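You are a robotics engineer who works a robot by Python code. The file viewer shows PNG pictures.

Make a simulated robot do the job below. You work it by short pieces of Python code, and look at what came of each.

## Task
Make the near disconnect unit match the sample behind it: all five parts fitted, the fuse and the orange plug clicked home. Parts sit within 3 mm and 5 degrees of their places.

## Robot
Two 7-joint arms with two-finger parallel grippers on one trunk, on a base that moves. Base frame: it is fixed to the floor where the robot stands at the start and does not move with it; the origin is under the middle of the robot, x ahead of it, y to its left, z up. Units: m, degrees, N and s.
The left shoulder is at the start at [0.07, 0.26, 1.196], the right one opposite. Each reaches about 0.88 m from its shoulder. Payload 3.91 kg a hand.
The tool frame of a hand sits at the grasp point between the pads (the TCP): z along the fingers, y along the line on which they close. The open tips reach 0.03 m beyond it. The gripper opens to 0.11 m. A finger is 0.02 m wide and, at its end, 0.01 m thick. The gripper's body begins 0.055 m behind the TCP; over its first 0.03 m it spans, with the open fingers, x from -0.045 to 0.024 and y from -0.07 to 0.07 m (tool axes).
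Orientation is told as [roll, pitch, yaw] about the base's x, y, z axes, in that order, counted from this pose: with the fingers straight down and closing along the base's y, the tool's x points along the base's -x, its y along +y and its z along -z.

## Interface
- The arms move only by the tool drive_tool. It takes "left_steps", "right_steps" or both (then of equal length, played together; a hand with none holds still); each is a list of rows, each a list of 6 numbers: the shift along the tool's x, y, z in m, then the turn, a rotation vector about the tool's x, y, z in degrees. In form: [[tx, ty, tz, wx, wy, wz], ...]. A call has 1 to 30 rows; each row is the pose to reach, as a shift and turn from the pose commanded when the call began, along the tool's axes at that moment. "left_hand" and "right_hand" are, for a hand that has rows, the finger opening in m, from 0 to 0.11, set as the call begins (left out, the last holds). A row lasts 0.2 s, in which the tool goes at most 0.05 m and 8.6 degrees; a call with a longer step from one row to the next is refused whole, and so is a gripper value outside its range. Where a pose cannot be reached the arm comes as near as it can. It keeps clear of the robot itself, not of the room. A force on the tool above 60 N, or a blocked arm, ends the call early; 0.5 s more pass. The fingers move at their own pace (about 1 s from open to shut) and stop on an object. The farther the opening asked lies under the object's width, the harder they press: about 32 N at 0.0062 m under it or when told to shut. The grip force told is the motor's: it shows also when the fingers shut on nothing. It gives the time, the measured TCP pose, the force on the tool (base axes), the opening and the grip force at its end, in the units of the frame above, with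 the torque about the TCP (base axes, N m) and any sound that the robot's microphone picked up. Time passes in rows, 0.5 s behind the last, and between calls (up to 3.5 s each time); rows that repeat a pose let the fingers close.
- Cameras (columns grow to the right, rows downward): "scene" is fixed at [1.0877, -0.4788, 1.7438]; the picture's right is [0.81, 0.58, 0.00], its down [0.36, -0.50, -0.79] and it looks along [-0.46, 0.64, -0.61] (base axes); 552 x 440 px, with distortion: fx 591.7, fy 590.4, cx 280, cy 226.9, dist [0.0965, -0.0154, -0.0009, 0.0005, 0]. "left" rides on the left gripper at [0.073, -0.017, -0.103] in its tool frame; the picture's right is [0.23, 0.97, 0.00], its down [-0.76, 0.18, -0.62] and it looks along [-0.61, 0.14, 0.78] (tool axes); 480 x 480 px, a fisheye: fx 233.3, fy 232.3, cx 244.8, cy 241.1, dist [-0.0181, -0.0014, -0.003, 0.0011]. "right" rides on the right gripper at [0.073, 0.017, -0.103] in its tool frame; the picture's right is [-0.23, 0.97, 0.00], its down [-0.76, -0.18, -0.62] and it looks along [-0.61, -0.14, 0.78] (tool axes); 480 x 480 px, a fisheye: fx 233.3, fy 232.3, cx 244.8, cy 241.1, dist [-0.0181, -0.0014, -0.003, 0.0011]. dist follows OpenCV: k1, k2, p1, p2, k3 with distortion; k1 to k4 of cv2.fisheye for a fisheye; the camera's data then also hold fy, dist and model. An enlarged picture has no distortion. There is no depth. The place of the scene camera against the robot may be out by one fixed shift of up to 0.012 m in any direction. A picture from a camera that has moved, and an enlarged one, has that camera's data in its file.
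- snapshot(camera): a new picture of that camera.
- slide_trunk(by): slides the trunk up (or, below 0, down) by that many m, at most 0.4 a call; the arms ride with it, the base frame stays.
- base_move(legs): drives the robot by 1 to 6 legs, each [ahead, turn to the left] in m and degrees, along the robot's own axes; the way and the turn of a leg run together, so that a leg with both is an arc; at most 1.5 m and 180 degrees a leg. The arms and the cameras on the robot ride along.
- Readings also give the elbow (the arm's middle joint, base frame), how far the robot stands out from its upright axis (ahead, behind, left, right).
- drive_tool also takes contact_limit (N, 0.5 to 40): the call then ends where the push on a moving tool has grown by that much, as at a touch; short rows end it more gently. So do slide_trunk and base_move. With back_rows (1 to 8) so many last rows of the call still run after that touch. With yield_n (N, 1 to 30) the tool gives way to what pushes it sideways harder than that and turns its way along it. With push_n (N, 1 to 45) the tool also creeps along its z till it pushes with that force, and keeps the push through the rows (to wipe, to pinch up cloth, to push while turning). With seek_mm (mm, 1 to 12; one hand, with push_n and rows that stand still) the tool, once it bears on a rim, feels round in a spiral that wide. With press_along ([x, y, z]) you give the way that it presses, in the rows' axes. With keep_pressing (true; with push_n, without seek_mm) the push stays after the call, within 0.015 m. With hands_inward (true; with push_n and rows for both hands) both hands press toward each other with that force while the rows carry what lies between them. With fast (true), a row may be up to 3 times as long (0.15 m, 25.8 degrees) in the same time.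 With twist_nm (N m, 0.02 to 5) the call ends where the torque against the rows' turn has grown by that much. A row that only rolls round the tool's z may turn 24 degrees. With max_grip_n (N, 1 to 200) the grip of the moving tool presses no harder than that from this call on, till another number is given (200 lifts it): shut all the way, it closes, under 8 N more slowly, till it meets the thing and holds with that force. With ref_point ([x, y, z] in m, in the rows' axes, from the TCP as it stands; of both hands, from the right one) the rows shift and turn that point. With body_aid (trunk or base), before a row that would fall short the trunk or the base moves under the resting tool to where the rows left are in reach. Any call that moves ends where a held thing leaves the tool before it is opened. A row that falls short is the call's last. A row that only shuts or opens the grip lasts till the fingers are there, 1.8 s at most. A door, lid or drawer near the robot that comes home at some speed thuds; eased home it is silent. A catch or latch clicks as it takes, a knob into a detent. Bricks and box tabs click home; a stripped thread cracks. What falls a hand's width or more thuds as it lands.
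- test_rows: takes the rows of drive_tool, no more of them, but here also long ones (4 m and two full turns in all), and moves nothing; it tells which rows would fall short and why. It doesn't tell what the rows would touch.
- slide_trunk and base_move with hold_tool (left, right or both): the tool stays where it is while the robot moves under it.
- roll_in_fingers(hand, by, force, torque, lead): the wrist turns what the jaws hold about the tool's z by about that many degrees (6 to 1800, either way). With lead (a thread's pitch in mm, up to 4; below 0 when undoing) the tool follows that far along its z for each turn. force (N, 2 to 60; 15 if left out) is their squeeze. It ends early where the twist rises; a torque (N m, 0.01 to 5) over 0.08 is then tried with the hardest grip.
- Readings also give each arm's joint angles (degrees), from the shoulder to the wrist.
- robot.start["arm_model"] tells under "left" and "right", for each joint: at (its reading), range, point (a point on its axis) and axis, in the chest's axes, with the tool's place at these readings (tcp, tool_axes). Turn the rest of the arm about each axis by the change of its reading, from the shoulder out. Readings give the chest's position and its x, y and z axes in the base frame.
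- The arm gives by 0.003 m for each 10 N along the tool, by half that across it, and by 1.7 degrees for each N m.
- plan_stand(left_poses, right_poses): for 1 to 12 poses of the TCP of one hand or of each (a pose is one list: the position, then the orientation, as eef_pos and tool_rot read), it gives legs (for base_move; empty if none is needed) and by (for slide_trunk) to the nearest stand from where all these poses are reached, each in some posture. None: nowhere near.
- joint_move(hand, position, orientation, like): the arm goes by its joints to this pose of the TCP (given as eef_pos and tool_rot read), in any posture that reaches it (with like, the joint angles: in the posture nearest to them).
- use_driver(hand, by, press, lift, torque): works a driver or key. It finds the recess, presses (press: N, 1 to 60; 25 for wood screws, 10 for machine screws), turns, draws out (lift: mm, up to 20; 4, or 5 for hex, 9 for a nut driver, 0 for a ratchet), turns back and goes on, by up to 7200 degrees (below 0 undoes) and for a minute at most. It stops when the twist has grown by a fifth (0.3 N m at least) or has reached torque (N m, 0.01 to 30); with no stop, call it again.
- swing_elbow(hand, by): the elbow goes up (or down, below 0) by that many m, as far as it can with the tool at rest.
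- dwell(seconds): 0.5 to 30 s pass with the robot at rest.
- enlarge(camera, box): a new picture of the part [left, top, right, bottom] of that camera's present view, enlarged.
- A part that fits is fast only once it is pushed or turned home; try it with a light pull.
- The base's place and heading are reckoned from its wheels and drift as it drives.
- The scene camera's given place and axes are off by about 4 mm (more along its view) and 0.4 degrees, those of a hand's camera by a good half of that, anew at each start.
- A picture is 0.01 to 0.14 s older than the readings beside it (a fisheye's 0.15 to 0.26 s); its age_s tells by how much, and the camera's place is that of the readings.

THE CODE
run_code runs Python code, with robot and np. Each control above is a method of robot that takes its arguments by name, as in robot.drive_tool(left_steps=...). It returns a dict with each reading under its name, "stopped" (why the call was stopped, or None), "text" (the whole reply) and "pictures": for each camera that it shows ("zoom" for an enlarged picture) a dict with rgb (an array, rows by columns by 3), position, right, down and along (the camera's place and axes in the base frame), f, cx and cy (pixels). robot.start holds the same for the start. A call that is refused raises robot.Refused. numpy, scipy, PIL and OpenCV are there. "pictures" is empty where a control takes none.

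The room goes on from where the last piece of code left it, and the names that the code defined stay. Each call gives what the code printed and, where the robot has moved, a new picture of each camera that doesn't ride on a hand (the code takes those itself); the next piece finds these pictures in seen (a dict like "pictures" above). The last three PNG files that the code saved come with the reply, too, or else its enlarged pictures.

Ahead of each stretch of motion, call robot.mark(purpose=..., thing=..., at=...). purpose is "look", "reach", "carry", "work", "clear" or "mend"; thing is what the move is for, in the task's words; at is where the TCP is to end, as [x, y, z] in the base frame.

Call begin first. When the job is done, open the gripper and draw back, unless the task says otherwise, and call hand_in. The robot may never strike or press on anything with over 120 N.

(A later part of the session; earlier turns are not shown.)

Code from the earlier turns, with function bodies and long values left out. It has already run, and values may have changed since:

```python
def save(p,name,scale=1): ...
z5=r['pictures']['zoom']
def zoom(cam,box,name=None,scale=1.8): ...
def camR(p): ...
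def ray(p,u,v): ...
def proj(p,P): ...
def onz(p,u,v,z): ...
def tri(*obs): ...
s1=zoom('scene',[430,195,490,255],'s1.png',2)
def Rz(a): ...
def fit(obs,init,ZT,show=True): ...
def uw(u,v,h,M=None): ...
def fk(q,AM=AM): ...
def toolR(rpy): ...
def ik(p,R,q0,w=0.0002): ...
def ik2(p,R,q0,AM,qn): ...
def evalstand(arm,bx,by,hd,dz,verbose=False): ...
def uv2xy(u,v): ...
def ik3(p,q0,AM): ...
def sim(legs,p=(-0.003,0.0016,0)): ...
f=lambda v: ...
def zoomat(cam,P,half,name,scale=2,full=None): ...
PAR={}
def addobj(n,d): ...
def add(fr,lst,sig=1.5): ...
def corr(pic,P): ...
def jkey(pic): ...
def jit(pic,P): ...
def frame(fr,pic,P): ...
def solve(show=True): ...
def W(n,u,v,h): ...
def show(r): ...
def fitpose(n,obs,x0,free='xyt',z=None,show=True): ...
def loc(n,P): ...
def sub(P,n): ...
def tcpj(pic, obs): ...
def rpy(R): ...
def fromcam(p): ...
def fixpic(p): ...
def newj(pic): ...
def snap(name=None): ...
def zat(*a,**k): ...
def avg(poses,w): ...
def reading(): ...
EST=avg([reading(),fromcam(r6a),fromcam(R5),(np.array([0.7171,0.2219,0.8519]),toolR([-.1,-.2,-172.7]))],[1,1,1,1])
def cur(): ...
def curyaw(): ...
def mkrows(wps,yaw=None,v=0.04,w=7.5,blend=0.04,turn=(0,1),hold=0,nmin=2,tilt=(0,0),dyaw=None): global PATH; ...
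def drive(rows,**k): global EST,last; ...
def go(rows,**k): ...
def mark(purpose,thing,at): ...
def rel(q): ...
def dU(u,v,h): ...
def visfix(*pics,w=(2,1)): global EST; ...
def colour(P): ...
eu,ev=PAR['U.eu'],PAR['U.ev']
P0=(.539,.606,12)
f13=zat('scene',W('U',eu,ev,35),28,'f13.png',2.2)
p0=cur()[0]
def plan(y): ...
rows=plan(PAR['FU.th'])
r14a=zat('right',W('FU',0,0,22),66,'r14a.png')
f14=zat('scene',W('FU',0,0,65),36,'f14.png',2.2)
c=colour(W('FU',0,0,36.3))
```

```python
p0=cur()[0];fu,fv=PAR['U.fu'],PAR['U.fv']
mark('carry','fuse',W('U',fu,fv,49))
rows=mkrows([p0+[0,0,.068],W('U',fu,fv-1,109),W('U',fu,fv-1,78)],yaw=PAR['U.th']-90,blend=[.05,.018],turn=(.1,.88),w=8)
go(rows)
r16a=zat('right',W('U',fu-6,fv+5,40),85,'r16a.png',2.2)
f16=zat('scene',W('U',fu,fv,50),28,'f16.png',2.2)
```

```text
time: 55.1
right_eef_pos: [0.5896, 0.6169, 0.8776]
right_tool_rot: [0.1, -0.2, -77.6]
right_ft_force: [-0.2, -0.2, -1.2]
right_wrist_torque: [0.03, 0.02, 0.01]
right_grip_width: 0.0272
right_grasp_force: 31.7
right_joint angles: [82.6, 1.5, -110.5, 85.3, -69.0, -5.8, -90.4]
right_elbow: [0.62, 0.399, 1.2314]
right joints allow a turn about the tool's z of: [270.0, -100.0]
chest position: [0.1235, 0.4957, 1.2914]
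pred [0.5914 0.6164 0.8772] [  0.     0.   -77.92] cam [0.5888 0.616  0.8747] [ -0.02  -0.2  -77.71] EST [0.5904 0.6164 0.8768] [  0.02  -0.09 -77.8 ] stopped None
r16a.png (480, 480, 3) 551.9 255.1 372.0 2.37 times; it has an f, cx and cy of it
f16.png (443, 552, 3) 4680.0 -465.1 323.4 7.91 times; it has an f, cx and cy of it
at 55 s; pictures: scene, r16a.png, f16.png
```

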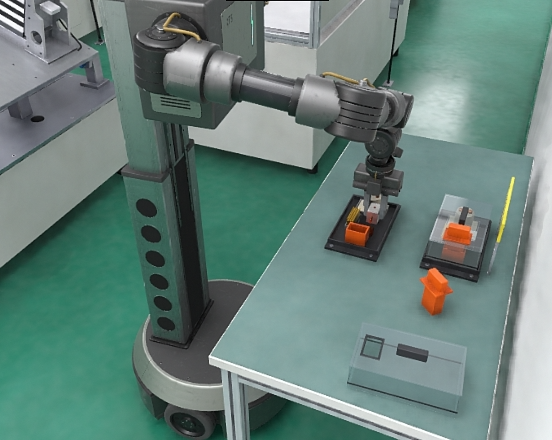

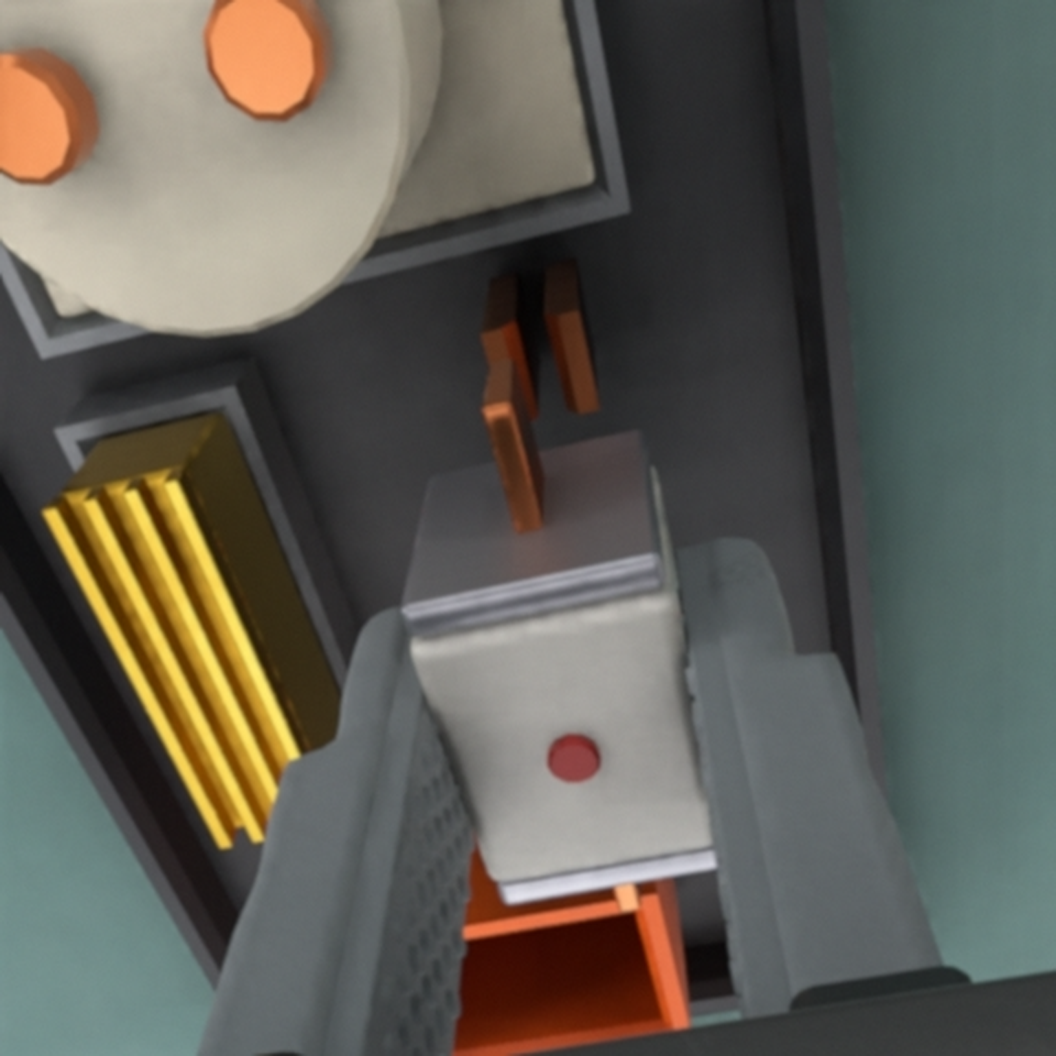

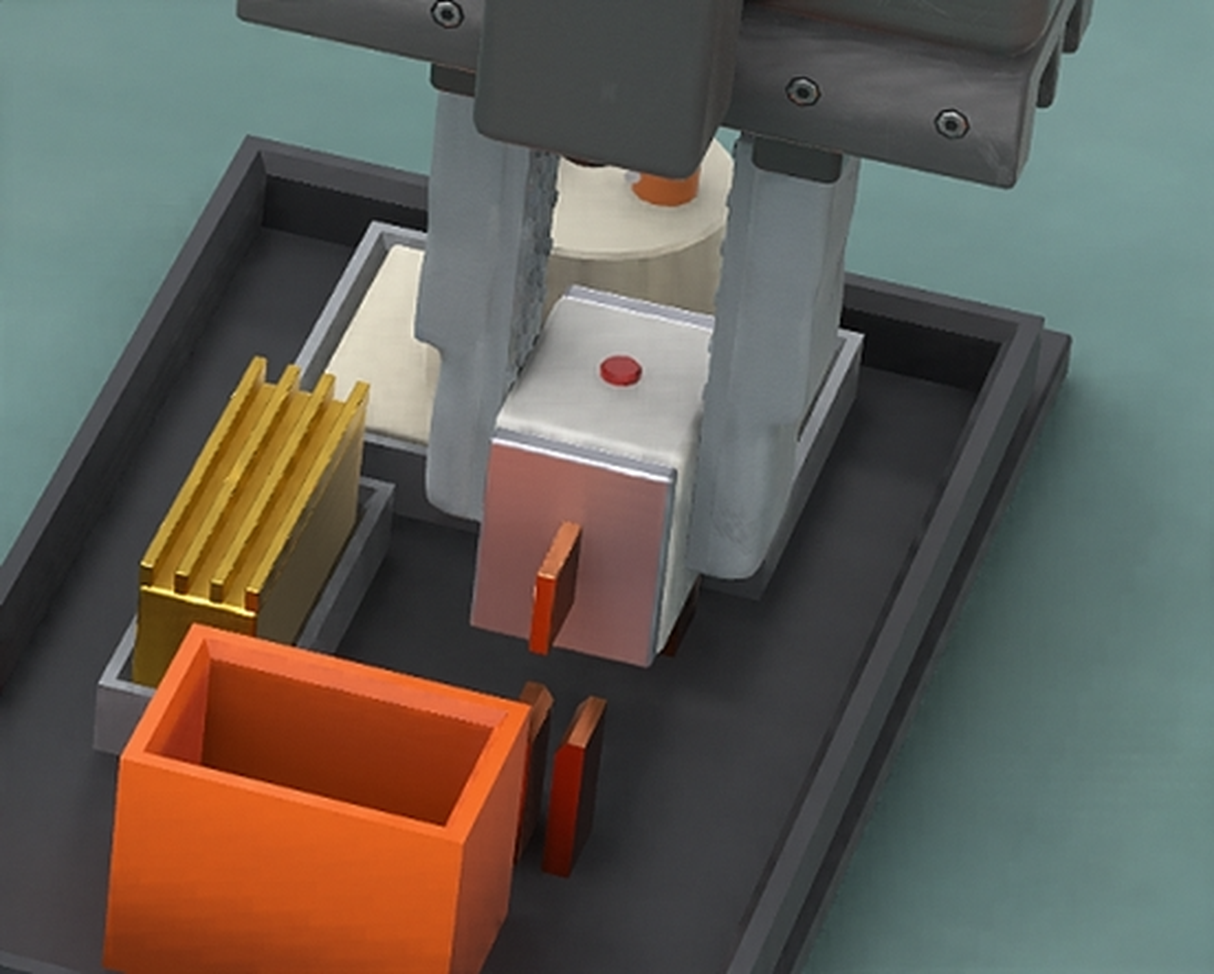

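```python
newj(r16a);newj(f16)
add('U',[(r16a,'cu-ca,cv-cb,ch',(42,361)),(r16a,'cu+ca,cv-cb,ch',(632,211)),(r16a,'eu-ea,ev+eb,ch',(54,431)),(r16a,'eu+ea,ev+eb,ch',(236,386)),(r16a,'su+sa,sv+sb,sh',(658,895)),(r16a,'su+sa,sv-sb,sh',(690,1028)),
(r16a,'fu-fa,fv+fo,fh',(481,335)),(r16a,'fu+fa,fv+fo,fh',(579,310)),(r16a,'fu+fa,fv+fi,fh',(599,410))],1.5)
add('U',[(f16,'su-sa,sv-sb,sh',(120,755)),(f16,'su+sa,sv-sb,sh',(461,841)),(f16,'su+sa,sv+sb,sh',(532,704)),(f16,'su-sa,sv+sb,sh',(193,623)),(f16,'-ru,rv,rh',(247,134)),(f16,'ru,rv,rh',(1044,318)),(f16,'cu-ca,cv+cb,ch',(372,221)),(f16,'cu+ca,cv+cb,ch',(864,335)),(f16,'eu-ea,ev-eb,ch',(96,683)),(f16,'fu+fa,fv-fi,fh',(606,700)),(f16,'fu+fa,fv-fo,fh',(584,747))])
add('T',[(f16,'-bx,-b2,bz',(447,12)),(f16,'-bx,b2,bz',(802,90)),(f16,'-bx,b1,bz',(951,123))],1.2)
solve(False);print({k:round(v,2) for k,v in sub(PAR,'U').items()})
o1=[(r16a,'0,0,hd',(574,761)),(r16a,'-a,-b,h',(401,607)),(r16a,'-a,b,h',(658,553)),(r16a,'a,-b,h',(506,906)),(r16a,'-L,-t,h2',(482,407)),(r16a,'-L,t,h2',(509,401)),(r16a,'L,-t,h2',(619,912)),(r16a,'L,t,h2',(639,909)),(r16a,'-L,t,h1',(513,358)),(r16a,'-a,b,0',(641,428)),(r16a,'-a,-b,0',(429,477))]
o2=[(f16,'0,0,hd',(621,367)),(f16,'a,-b,h',(491,435)),(f16,'a,b,h',(675,478)),(f16,'-a,-b,h',(571,284)),(f16,'a,-b,0',(470,625)),(f16,'a,b,0',(651,668)),(f16,'L,-t,h2',(537,571)),(f16,'L,t,h2',(556,576)),(f16,'L,-t,h1',(529,650)),(f16,'L,t,h1',(548,655))]
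P0=(.59,.616,-78)
rel(fitpose('FU',o1,P0,'xyzt'));rel(fitpose('FU',o1+o2,P0,'xyztab'));q=fitpose('FU',o1+o2,P0,'xyzt');l=rel(q)
rel(fitpose('FU',o2,P0,'xyt',z=q['z']/1000))
print('tcp in unit',loc('U',EST[0]),[loc('U',frame('T',p,PAR)[0]) for p in (r16a,f16)])
```

```text
{'x': 565.89, 'y': 616.87, 'th': 12.09, 'ru': 63.68, 'rv': 105.6, 'rh': 20.42, 'ph': 7.5, 'pu': 65.83, 'pv': 121.83, 'cu': -0.07, 'cv': 64.08, 'ca': 39.13, 'cb': 27.94, 'ch': 19.53, 'eu': -29.07, 'ev': -4.94, 'ea': 13.17, 'eb': 32.12, 'su': -0.05, 'sv': -67.98, 'sa': 24.97, 'sb': 16.84, 'sh': 45.53, 'fu': 24.93, 'fv': -4.93, 'fa': 6.01, 'fg': 1.94, 'fi': 22.47, 'fo': 34.73, 'fh': 31.59, 'bu': 50.04, 'bv': 114.24, 'bh': 9.88}
FU {'x': 588.55, 'y': 618.22, 'z': 837.75, 't': -78.01, 'a': 0, 'b': 0} res [-0.  0. -1.  4.  2.  4. -2. -1. -0.  1.  0.  1.  0. -2.  1. -2. -0. -2.  0. -3. -1. -4.]
  in unit [22.45 -3.42 38.69] angle -90.1
FU {'x': 588.83, 'y': 616.83, 'z': 835.77, 't': -77.55, 'a': -0.91, 'b': -0.3} res [ 1. -4.  2.  1. -1.  0.  2. -5.  1.  3.  0.  3.  3. -4.  3. -4.  1.  3. -0.  1.  3. -0. -0. -1. -0. -0. -4. -2. -3. -1. -1.  2. -4.  1.  0. -1.  0.
 -2. -1. -3. -1. -4.]
  in unit [22.43 -4.84 36.7 ] angle -89.64
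FU {'x': 588.7, 'y': 617.34, 'z': 835.97, 't': -77.66, 'a': 0, 'b': 0} res [ 1. -3.  2.  4.  1.  3.  2. -5.  1.  4.  0.  4.  2. -7.  2. -7.  0.  2. -1. -2.  1. -2. -0. -2. -1.  0. -4. -1. -2. -4. -0.  0. -3. -0. -0.  0. -0.
 -0. -1. -3. -1. -3.]
  in unit [22.41 -4.31 36.9 ] angle -89.75
FU {'x': 589.0, 'y': 617.19, 'z': 835.97, 't': -77.73, 'a': 0, 'b': 0} res [ 1. -0.  1.  1. -3.  1. -0. -3.  1.  2. -2.  1.  1.  1.  1.  1.  0. -2.  0. -2.]
  in unit [22.67 -4.53 36.9 ] angle -89.82
tcp in unit [23.9175 -5.5567 77.6871] [array([22.4187, -4.0157, 79.0354]), array([22.7687, -5.1459, 78.288 ])]
at 55 s; pictures: none, as the robot has not moved
```

```python
p0=cur()[0];zf0=p0[2]
rows=mkrows([p0+dU(2.3,-.3,-4),p0+dU(2.3,-.3,-30)],yaw=curyaw()-.2,v=0.004,blend=.002,turn=(0,.3),tilt=None)
go(rows,contact_limit=6)
print('down',(zf0-EST[0][2])*1000)
r17a=zat('right',W('U',fu-6,fv+5,25),85,'r17a.png',2.2)
f17=zat('scene',W('U',fu,fv,50),28,'f17.png',2.2)
```

```text
time: 58.1
right_eef_pos: [0.5917, 0.6163, 0.8498]
right_tool_rot: [0.0, -0.1, -78.1]
right_ft_force: [-0.8, -0.4, -1.4]
right_wrist_torque: [0.05, 0.12, 0.01]
right_grip_width: 0.0272
right_grasp_force: 32.0
right_joint angles: [79.8, 0.9, -112.2, 81.2, -66.5, -6.7, -93.0]
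right_elbow: [0.6151, 0.4019, 1.2137]
right joints allow a turn about the tool's z of: [270.0, -90.0]
chest position: [0.1233, 0.4955, 1.2913]
heard: snap
stopped in row 11 (right hand): the force on the tool changed by as much as was asked; the commanded pose now lies on the row's line, as far along as the tool got
pred [0.5927 0.6166 0.8468] [  0.02  -0.09 -78.  ] cam [0.5926 0.6158 0.8497] [ -0.02  -0.12 -78.21] EST [0.5921 0.616  0.8497] [ -0.01  -0.11 -78.15] stopped stopped in row 11 (right hand): the force on the tool changed by as much as was asked; the commanded pose now lies on the row's line, as far along as the tool got
down 27.022474369775452
r17a.png (480, 480, 3) 558.4 276.9 353.1 2.39 times; it has an f, cx and cy of it
f17.png (443, 552, 3) 4680.0 -465.1 323.4 7.91 times; it has an f, cx and cy of it
at 58 s; pictures: scene, r17a.png, f17.png
```

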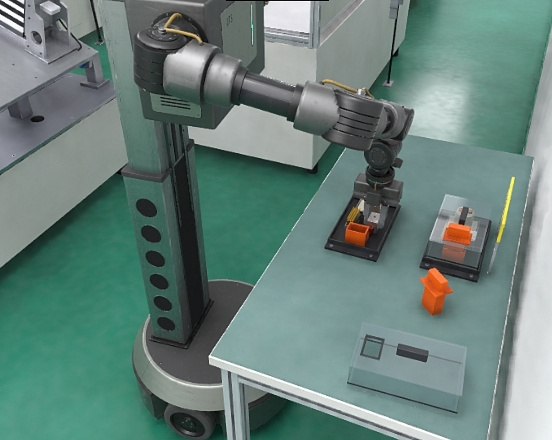

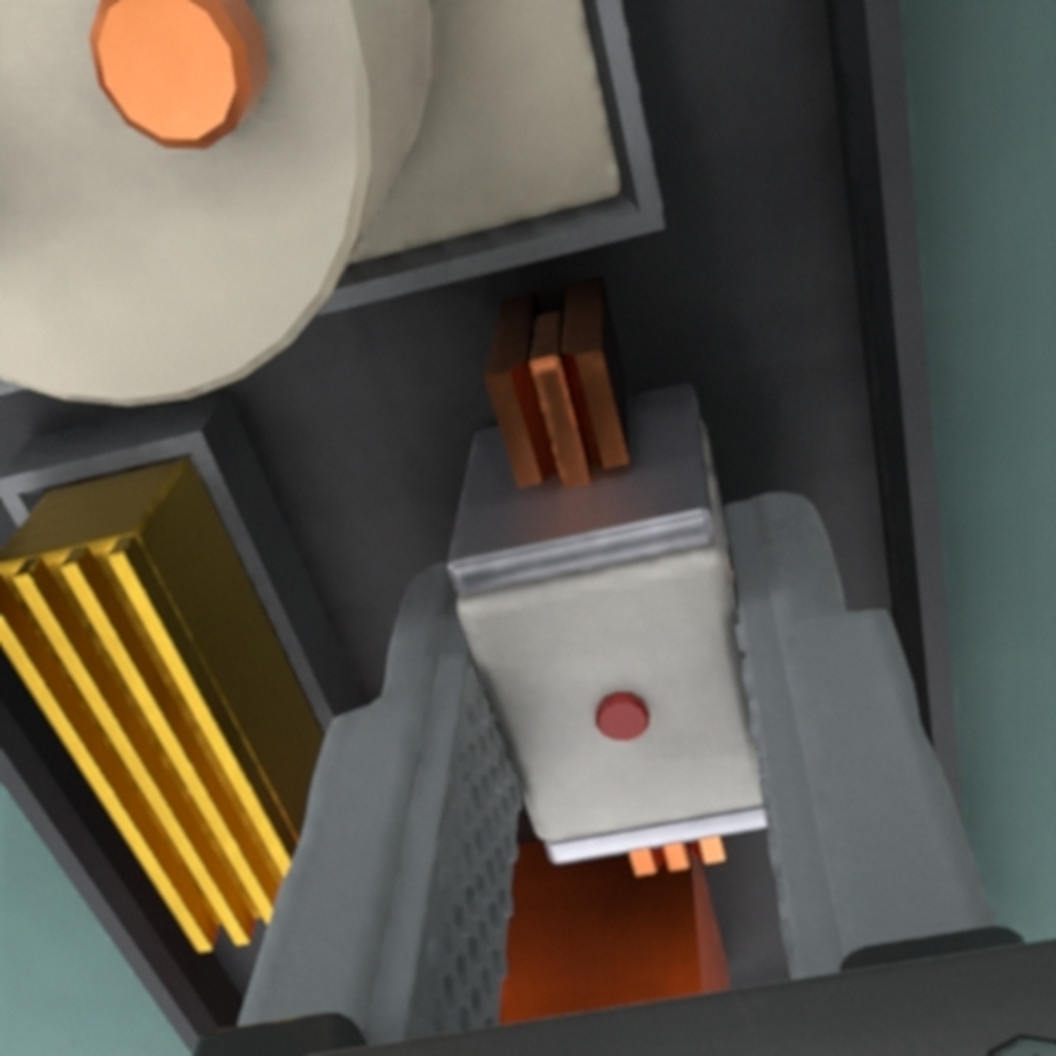

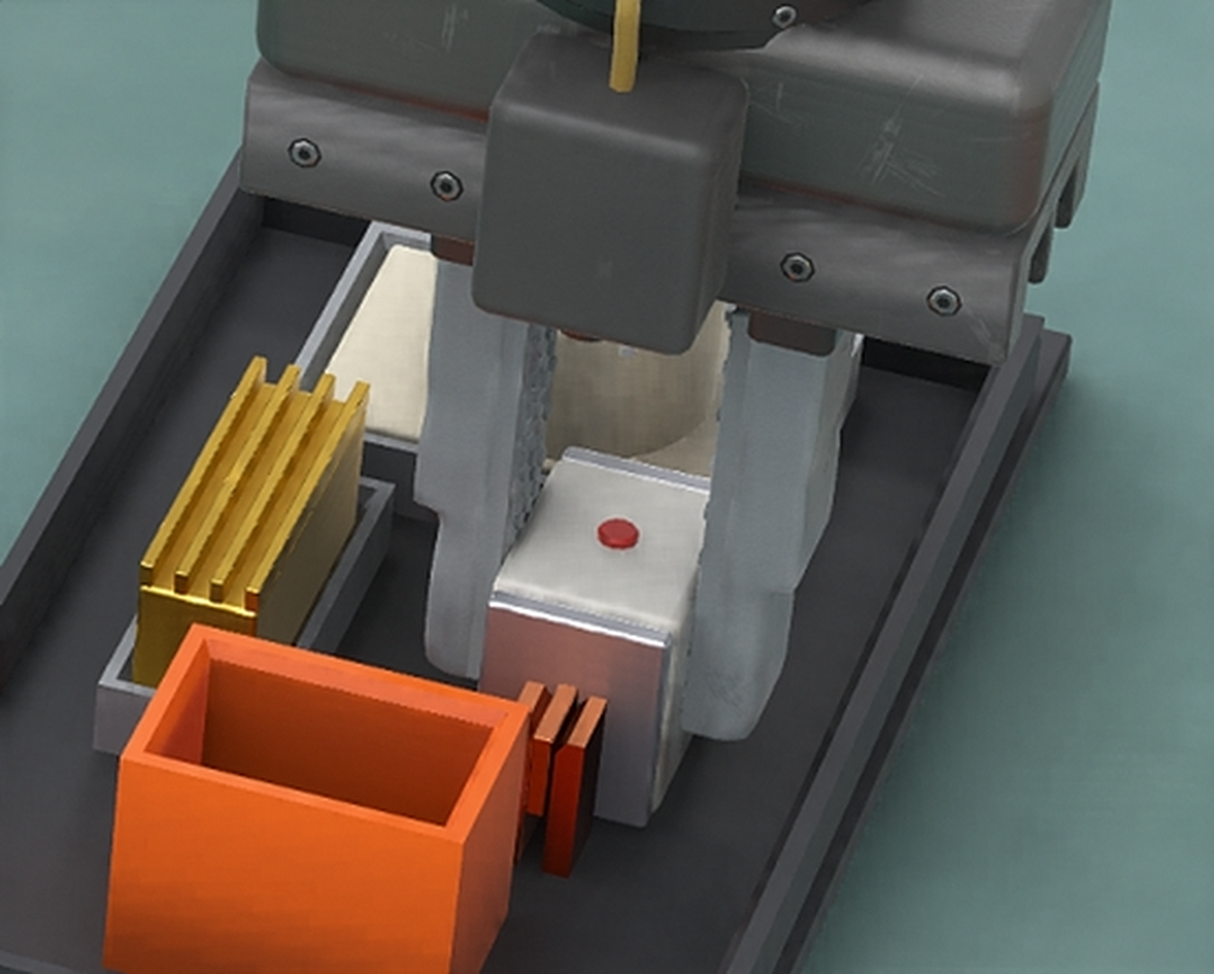

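```python
p0=cur()[0]
mark('work','fuse',p0+[0,0,-.002])
drive([[0,0,.0015*i,0,0,0] for i in range(1,8)],contact_limit=22)
print('down',(zf0-EST[0][2])*1000)
f18=zat('scene',W('U',fu,fv,50),28,'f18.png',2.2)
def reddot(z,uv,r=45):
    s=z['scale'];u,v=int(uv[0]/s),int(uv[1]/s);r=int(r/s)
    a=z['rgb'][v-r:v+r,u-r:u+r].astype(float);w=np.clip(a[...,0]-a[...,1]-40,0,30)
    yy,xx=np.mgrid[v-r:v+r,u-r:u+r];return np.array([(w*xx).sum(),(w*yy).sum()])/w.sum()*s
print(reddot(f16,(621,367)),reddot(f17,(618,533)),reddot(f18,(618,533)))
```

```text
time: 60.2
right_eef_pos: [0.5917, 0.6163, 0.8498]
right_tool_rot: [0.0, -0.1, -78.1]
right_ft_force: [0.7, -0.7, -1.3]
right_wrist_torque: [0.02, 0.04, -0.07]
right_grip_width: 0.0272
right_grasp_force: 31.8
right_joint angles: [79.8, 0.8, -112.2, 81.2, -66.6, -6.7, -93.1]
right_elbow: [0.6151, 0.4019, 1.2137]
right joints allow a turn about the tool's z of: [270.0, -90.0]
chest position: [0.123, 0.4953, 1.2911]
stopped in row 7 (right hand): the force on the tool changed by as much as was asked; the commanded pose now lies on the row's line, as far along as the tool got
pred [0.5921 0.616  0.8392] [ -0.01  -0.11 -78.15] cam [0.5926 0.6158 0.8496] [ -0.01  -0.11 -78.2 ] EST [0.5922 0.616  0.8497] [ -0.    -0.11 -78.15] stopped stopped in row 7 (right hand): the force on the tool changed by as much as was asked; the commanded pose now lies on the row's line, as far along as the tool got
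down 27.025500267166436
f18.png (443, 552, 3) 4680.0 -465.1 323.4 7.91 times; it has an f, cx and cy of it
[619.1733 370.485 ] [616.8345 533.4836] [616.8123 533.5999]
at 60 s; pictures: scene, f18.png
```

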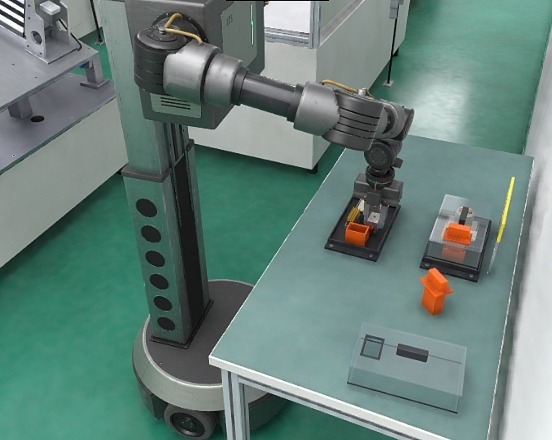

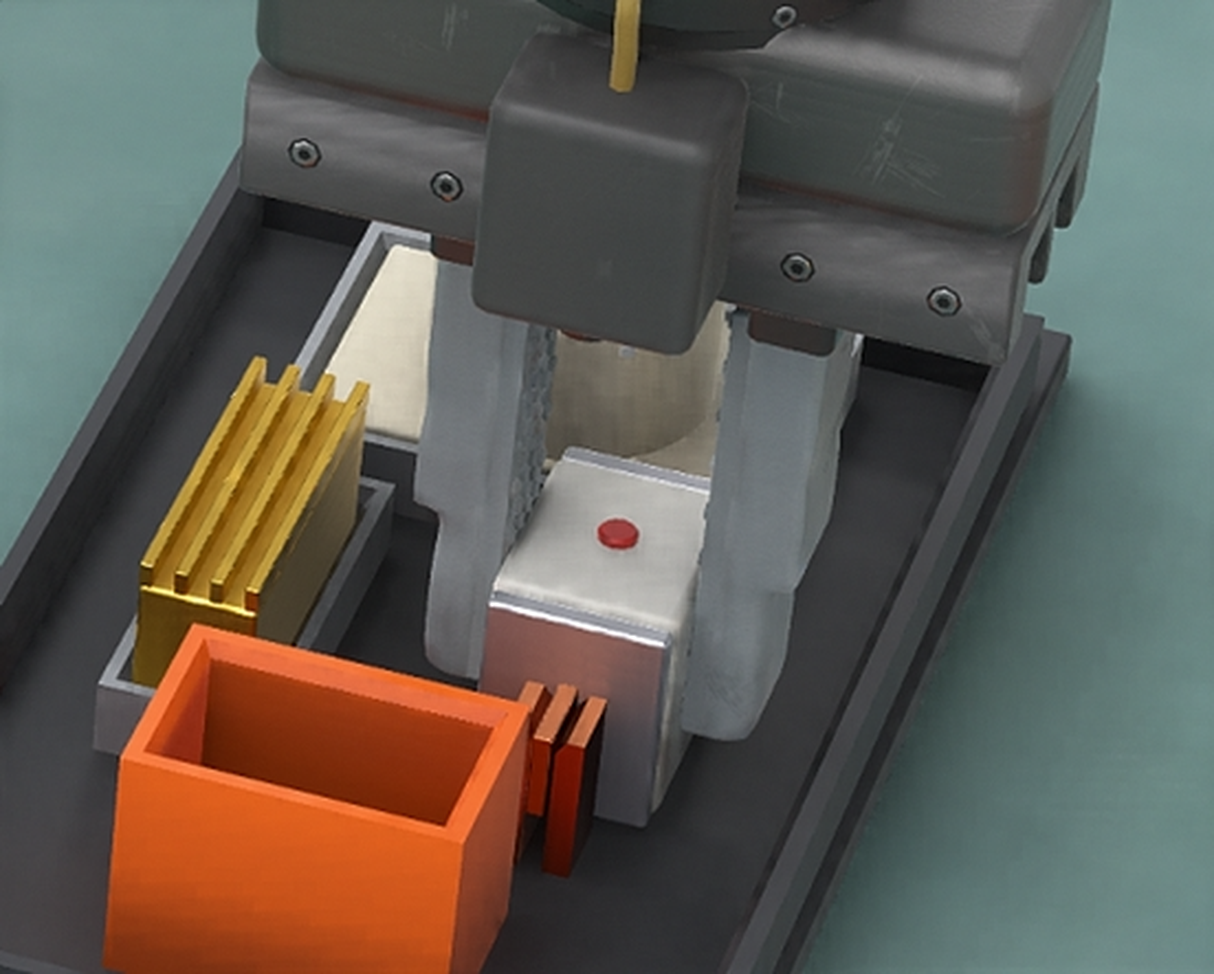

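```python
p0=cur()[0]
drive([[0,0,-.001,0,0,0],[0,0,-.002,0,0,0],[0,0,-.0028,0,0,0]],contact_limit=5)
f19=zat('scene',W('U',fu,fv,50),28,None,2.2);print(reddot(f19,(618,533)))
# the sample's fuse for comparison
sm=zat('scene',W('U',205,0,50),45,'sm.png',2.2)
```

```text
time: 61.6
right_eef_pos: [0.5917, 0.6163, 0.8498]
right_tool_rot: [0.0, -0.1, -78.1]
right_ft_force: [-0.5, -1.4, -3.2]
right_wrist_torque: [0.02, -0.07, -0.01]
right_grip_width: 0.0272
right_grasp_force: 32.1
right_joint angles: [79.8, 0.9, -112.1, 81.3, -66.6, -6.8, -93.0]
right_elbow: [0.6151, 0.4019, 1.2137]
right joints allow a turn about the tool's z of: [270.0, -90.0]
chest position: [0.1237, 0.4956, 1.2914]
stopped in row 3 (right hand): the force on the tool changed by as much as was asked; the commanded pose now lies on the row's line, as far along as the tool got
pred [0.5922 0.616  0.8525] [ -0.    -0.11 -78.15] cam [0.5926 0.6158 0.8497] [ -0.04  -0.11 -78.2 ] EST [0.5921 0.616  0.8497] [ -0.02  -0.11 -78.15] stopped stopped in row 3 (right hand): the force on the tool changed by as much as was asked; the commanded pose now lies on the row's line, as far along as the tool got
None (443, 552, 3) 4680.0 -465.1 323.4 7.91 times; it has an f, cx and cy of it
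[616.8524 533.5811]
sm.png (443, 552, 3) 2919.7 -545.0 206.1 4.93 times; it has an f, cx and cy of it
at 62 s; pictures: scene, sm.png
```

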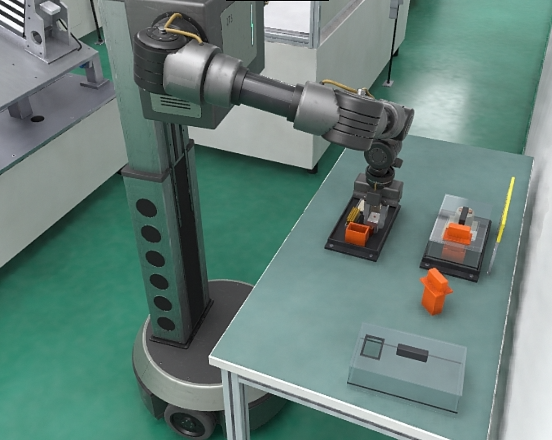

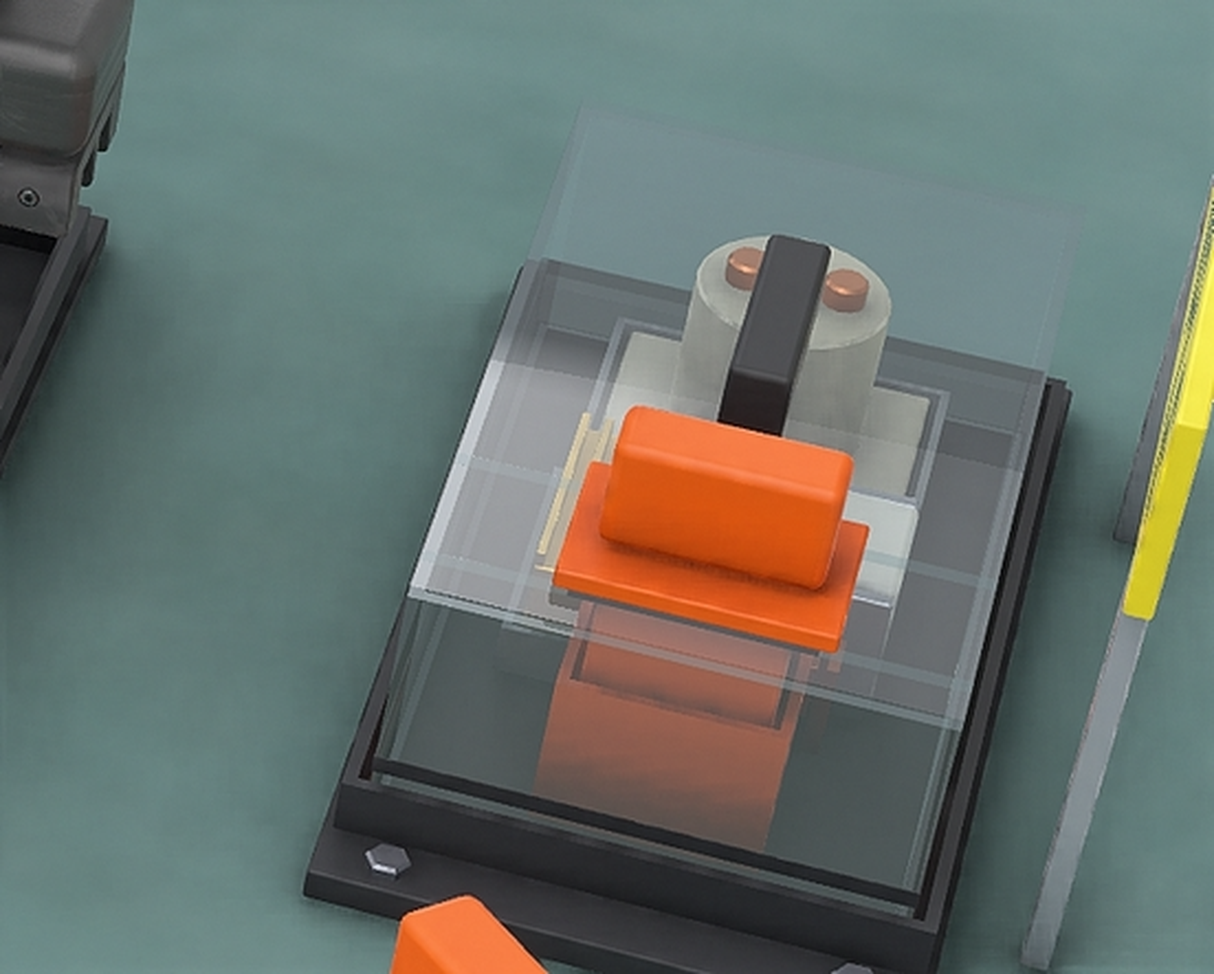

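```python
qs=fitpose('U',[(sm,'-bu,-bv,bh',(387,857)),(sm,'-ru,-rv,rh',(338,781)),(sm,'ru,-rv,rh',(937,929)),(sm,'ru,rv,rh',(1066,380)),(sm,'cu-ca,cv+cb,ch',(614,316)),(sm,'cu+ca,cv+cb,ch',(951,392)),(z5,'-bu,-bv,bh',(366,94)),(z5,'bu,-bv,bh',(803,206))],(.76,.66,12))
def SW(u,v,h): return (Rz(qs['t'])@np.array([u,v,h])+[qs['x'],qs['y'],qs['z']])/1000
for hb in (7.5,9.5): print(hb,proj(corr(s1,PAR),SW(24.93+13.24,-4.93-20.7,hb+34.1)),'seen (768,680)',proj(corr(f18,PAR),W('U',24.93+13.24,-4.93-20.7,hb+34.1)),'seen (670,640)')
for hb in (7.5,9.5): print('plug',hb,proj(corr(s1,PAR),[SW(-29.56,-68-20.8,hb+70.28),SW(29.56,-68-20.8,hb+70.28),SW(29.56,-68+20.8,hb+70.28)]).ravel(),'seen (304,628) (696,718) (736,567)')
for hb in (7.5,9.5): print('cover',hb,proj(corr(s1,PAR),[SW(-58.28,-100.3,hb+64),SW(58.28,-100.3,hb+64)]).ravel(),'seen (103,667) (862,850)')
p0=cur()[0]
mark('clear','fuse',p0+[0,0,.06])
drive([[0]*6],right_hand=0.037)
p0=cur()[0]
mark('reach','clear cover',W('CV',3,0,97.5))
rows=mkrows([p0+[0,0,.085],W('CV',3,0,150),W('CV',3,0,130)],yaw=PAR['CV.th']-180,blend=[.035,.018],turn=(.22,.95))
go(rows)
R20=snap('r20.png')
r20a=zat('right',W('CV',-8,0,75),80,'r20a.png',2.2)
f20=zat('scene',W('CV',0,0,75),62,'f20.png',2.4)
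```

```text
U {'x': 786.47, 'y': 684.64, 'z': 799.06, 't': 12.13, 'a': 0, 'b': 0} res [ 0.  0.  2.  0. -2.  2. -1. -0.  2. -1. -1. -2. -0.  0. -1. -0.]
7.5 [[761.2375 679.6658]] seen (768,680) [[666.1606 648.538 ]] seen (670,640)
9.5 [[763.669  670.0788]] seen (768,680) [[667.5298 637.462 ]] seen (670,640)
plug 7.5 [304.0482 630.2508 688.7602 722.5296 730.0404 568.2543] seen (304,628) (696,718) (736,567)
plug 9.5 [306.1557 620.2895 691.2437 712.5179 732.5061 558.3251] seen (304,628) (696,718) (736,567)
cover 7.5 [ 99.8031 659.6363 860.3899 844.1669] seen (103,667) (862,850)
cover 9.5 [101.7225 649.7321 863.0548 834.1664] seen (103,667) (862,850)
time: 62.4
right_eef_pos: [0.5929, 0.6161, 0.8492]
right_tool_rot: [0.0, -0.1, -78.1]
right_ft_force: [-0.2, -0.9, -0.3]
right_mean force: [-0.73, -0.39, -1.1]
right_wrist_torque: [0.0, -0.03, 0.07]
right_grip_width: 0.0369
right_grasp_force: 0.1
right_joint angles: [79.8, 1.0, -112.2, 81.2, -66.5, -6.7, -93.1]
right_elbow: [0.6143, 0.4027, 1.2117]
right joints allow a turn about the tool's z of: [270.0, -90.0]
chest position: [0.1236, 0.4956, 1.2914]
pred [0.5921 0.616  0.8497] [ -0.02  -0.11 -78.15] cam [0.593  0.616  0.8496] [ -0.03  -0.03 -78.09] EST [0.5925 0.616  0.8496] [ -0.02  -0.09 -78.13] stopped None
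time: 66.6
right_eef_pos: [0.8648, 0.2409, 0.9297]
right_tool_rot: [-0.2, -0.2, -163.1]
right_ft_force: [-0.4, 0.2, 0.5]
right_wrist_torque: [0.02, 0.0, -0.02]
right_grip_width: 0.0369
right_grasp_force: 0.1
right_joint angles: [88.1, 34.1, -115.4, 44.7, -69.7, 17.5, -75.0]
right_elbow: [0.6413, 0.1904, 1.2634]
right joints allow a turn about the tool's z of: [260.0, -120.0]
chest position: [0.1227, 0.4965, 1.2862]
pred [0.8616 0.2394 0.9291] [   0.      0.   -163.48] cam [0.8641 0.2393 0.9274] [  -0.07   -0.06 -163.08] EST [0.8629 0.2397 0.9288] [  -0.06   -0.06 -163.31] stopped None
r20a.png (480, 480, 3) 608.1 226.0 348.5 2.61 times; it has an f, cx and cy of it
f20.png (443, 552, 3) 2130.1 -183.5 -225.6 3.60 times; it has an f, cx and cy of it
at 67 s; pictures: scene, r20.png, r20a.png, f20.png
```

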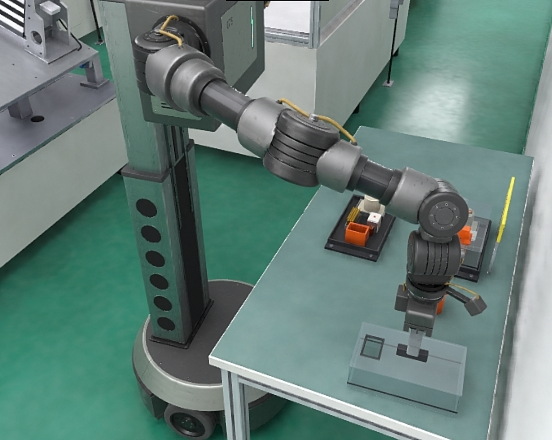

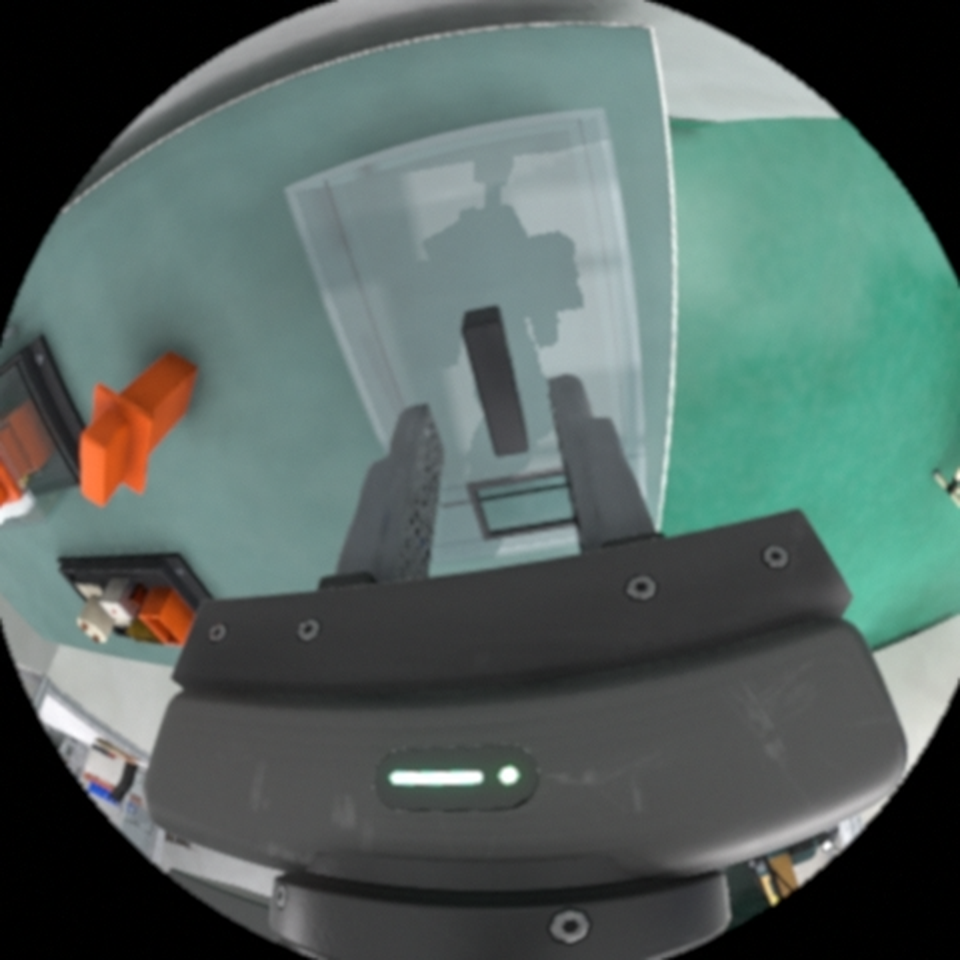

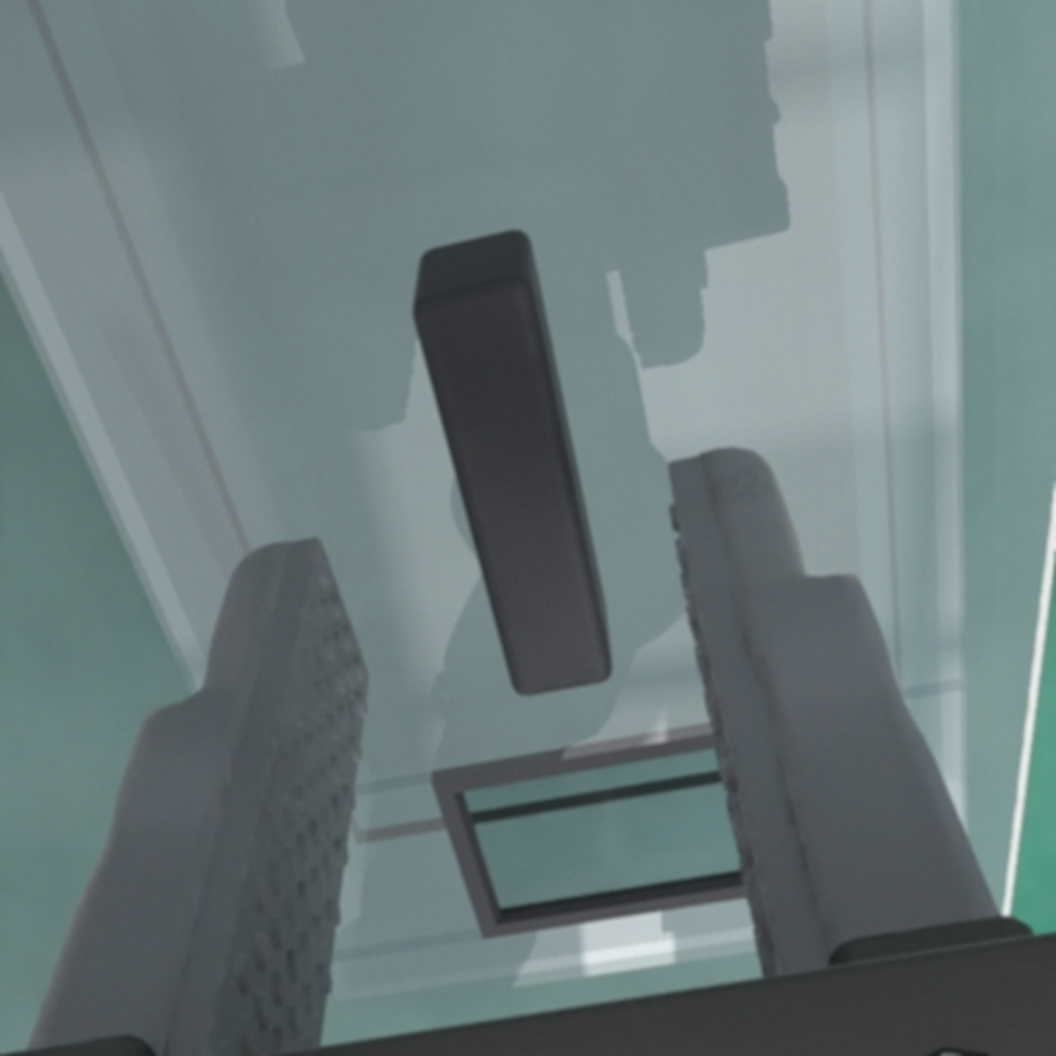

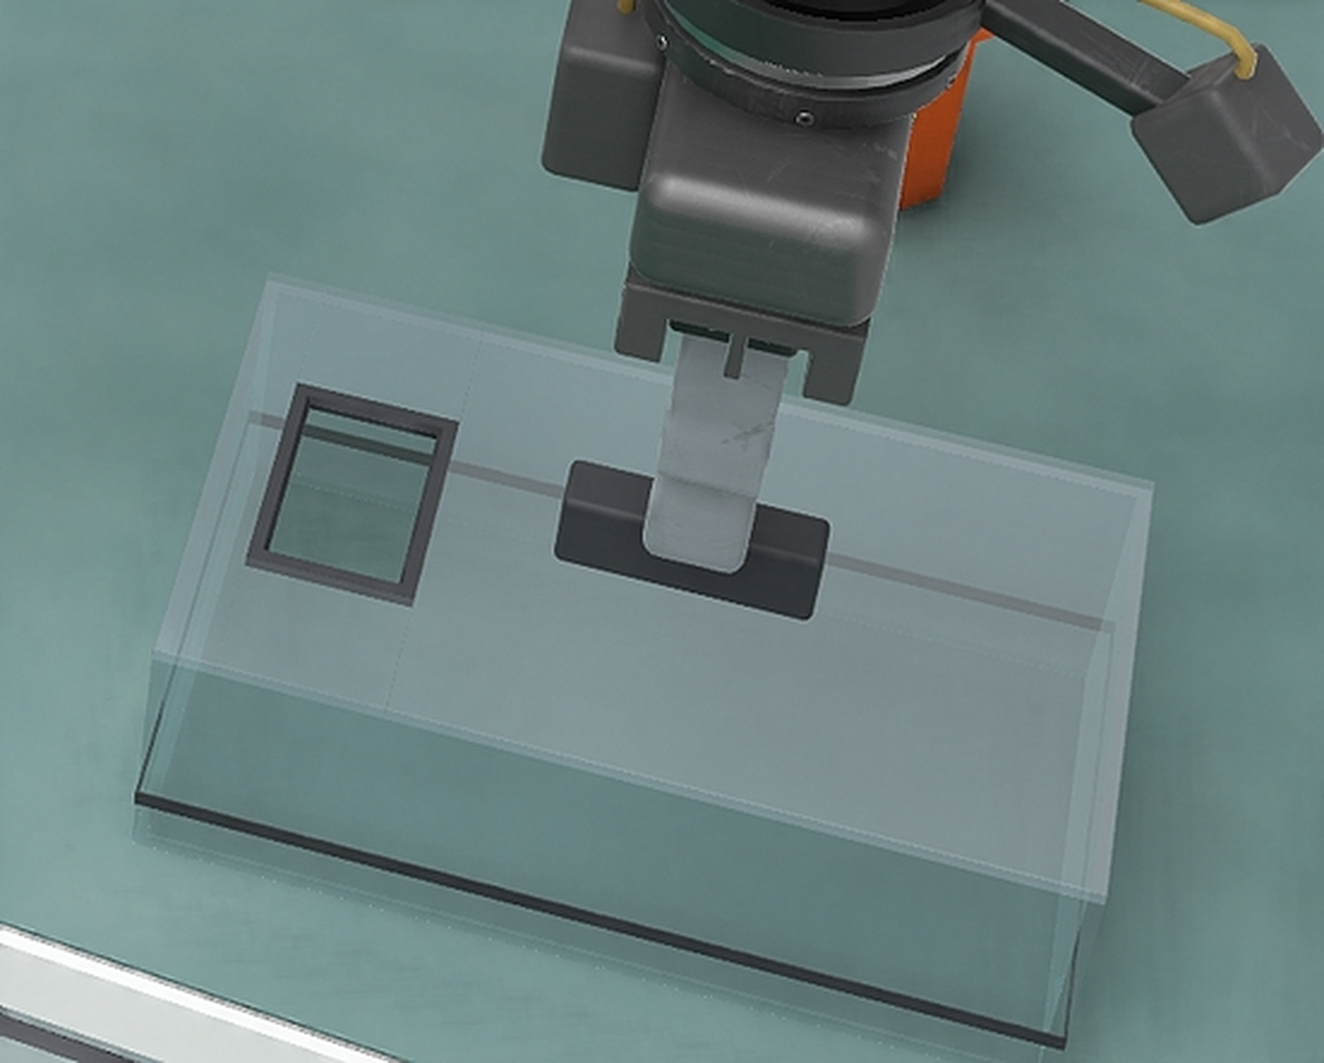

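```python
newj(R20);newj(r20a)
PAR.update({'CV.g1':12.,'CV.g2':15.})
add('CV',[(R20,'a,b,h',(284,189)),(R20,'a,-b,h',(605,109))],1.2)
add('CV',[(r20a,'wu+wa,wv+wb,wh',(432,776)),(r20a,'wu-wa,wv+wb,wh',(482,939)),(r20a,'hu-ha,hb,H',(516,698)),(r20a,'hu-ha,-hb,H',(613,680)),(r20a,'hu+ha,hb,H',(412,298)),(r20a,'hu+ha,-hb,h',(527,227)),(r20a,'hu+ha,hb,h',(422,252))],2.5)
add('CV',[(f20,'-a,-b,h',(151,657)),(f20,'a,-b,h',(1107,904)),(f20,'a,b,h',(1155,483)),(f20,'-a,b,h',(268,272)),(f20,'-a,-b,0',(130,840)),(f20,'-a,-b,g2',(135,792)),(f20,'-a,-b,g1',(134,803)),(f20,'a,-b,g2',(1066,1038)),(f20,'a,-b,g1',(1064,1050)),(f20,'wu-wa,wv+wb,wh',(297,382)),(f20,'wu+wa,wv+wb,wh',(459,421))])
solve(False);print({k:round(v,2) for k,v in sub(PAR,'CV').items()})
visfix(r20a);print(loc('CV',EST[0]))
go(mkrows([W('CV',3,0,97.5)],yaw=PAR['CV.th']-180,v=0.012))
c=[colour(W('CV',x,0,84)) for x in (-15,25)];print(c)
if all(x[1]<95 for x in c): drive([[0]*6],right_hand=0.0)
R21=snap('r21.png')
```

```text
{'x': 858.6, 'y': 238.05, 'th': 16.4, 'a': 100.28, 'b': 58.5, 'h': 64.05, 'wu': -67.76, 'wv': -0.81, 'wa': 18.48, 'wb': 26.87, 'hu': 4.98, 'ha': 27.71, 'hb': 6.41, 'H': 84.34, 'wh': 65.59, 'g1': 13.34, 'g2': 17.29}
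vis [0.864  0.2408 0.93  ] [  -0.15   -0.03 -163.03]
EST [0.8636 0.2404 0.9296] [  -0.12   -0.04 -163.12]
[  5.4822   0.8811 130.7134]
time: 67.8
right_eef_pos: [0.8618, 0.2383, 0.8974]
right_tool_rot: [0.3, 0.0, -163.6]
right_ft_force: [-0.5, 0.5, -0.1]
right_wrist_torque: [-0.05, 0.0, 0.0]
right_grip_width: 0.0369
right_grasp_force: 0.0
right_joint angles: [84.6, 33.4, -115.4, 42.8, -66.6, 16.8, -74.5]
right_elbow: [0.6391, 0.1941, 1.2382]
right joints allow a turn about the tool's z of: [280.0, -120.0]
chest position: [0.1226, 0.4964, 1.2862]
pred [0.8615 0.2389 0.8964] [   0.     0.  -163.6] cam [0.8607 0.2376 0.8967] [   0.28   -0.01 -163.57] EST [0.8614 0.2385 0.8967] [   0.13   -0.   -163.6 ] stopped None
[array([67.4694, 68.2653, 70.898 ]), array([49.449 , 50.3265, 52.5918])]
time: 68.6
right_eef_pos: [0.862, 0.2384, 0.8973]
right_tool_rot: [0.2, 0.0, -163.6]
right_ft_force: [0.0, 0.4, 0.5]
right_mean force: [-0.01, -0.05, 0.23]
right_wrist_torque: [-0.07, 0.17, 0.01]
right_grip_width: 0.0134
right_grasp_force: 31.8
right_joint angles: [84.5, 33.4, -115.4, 42.7, -66.6, 16.9, -74.6]
right_elbow: [0.6391, 0.1941, 1.2382]
right joints allow a turn about the tool's z of: [280.0, -120.0]
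chest position: [0.1227, 0.4964, 1.2862]
pred [0.8614 0.2385 0.8967] [   0.13   -0.   -163.6 ] cam [0.8609 0.2377 0.8966] [   0.16   -0.   -163.57] EST [0.8614 0.2383 0.8968] [   0.15   -0.   -163.59] stopped None
at 69 s; pictures: scene, r21.png
```

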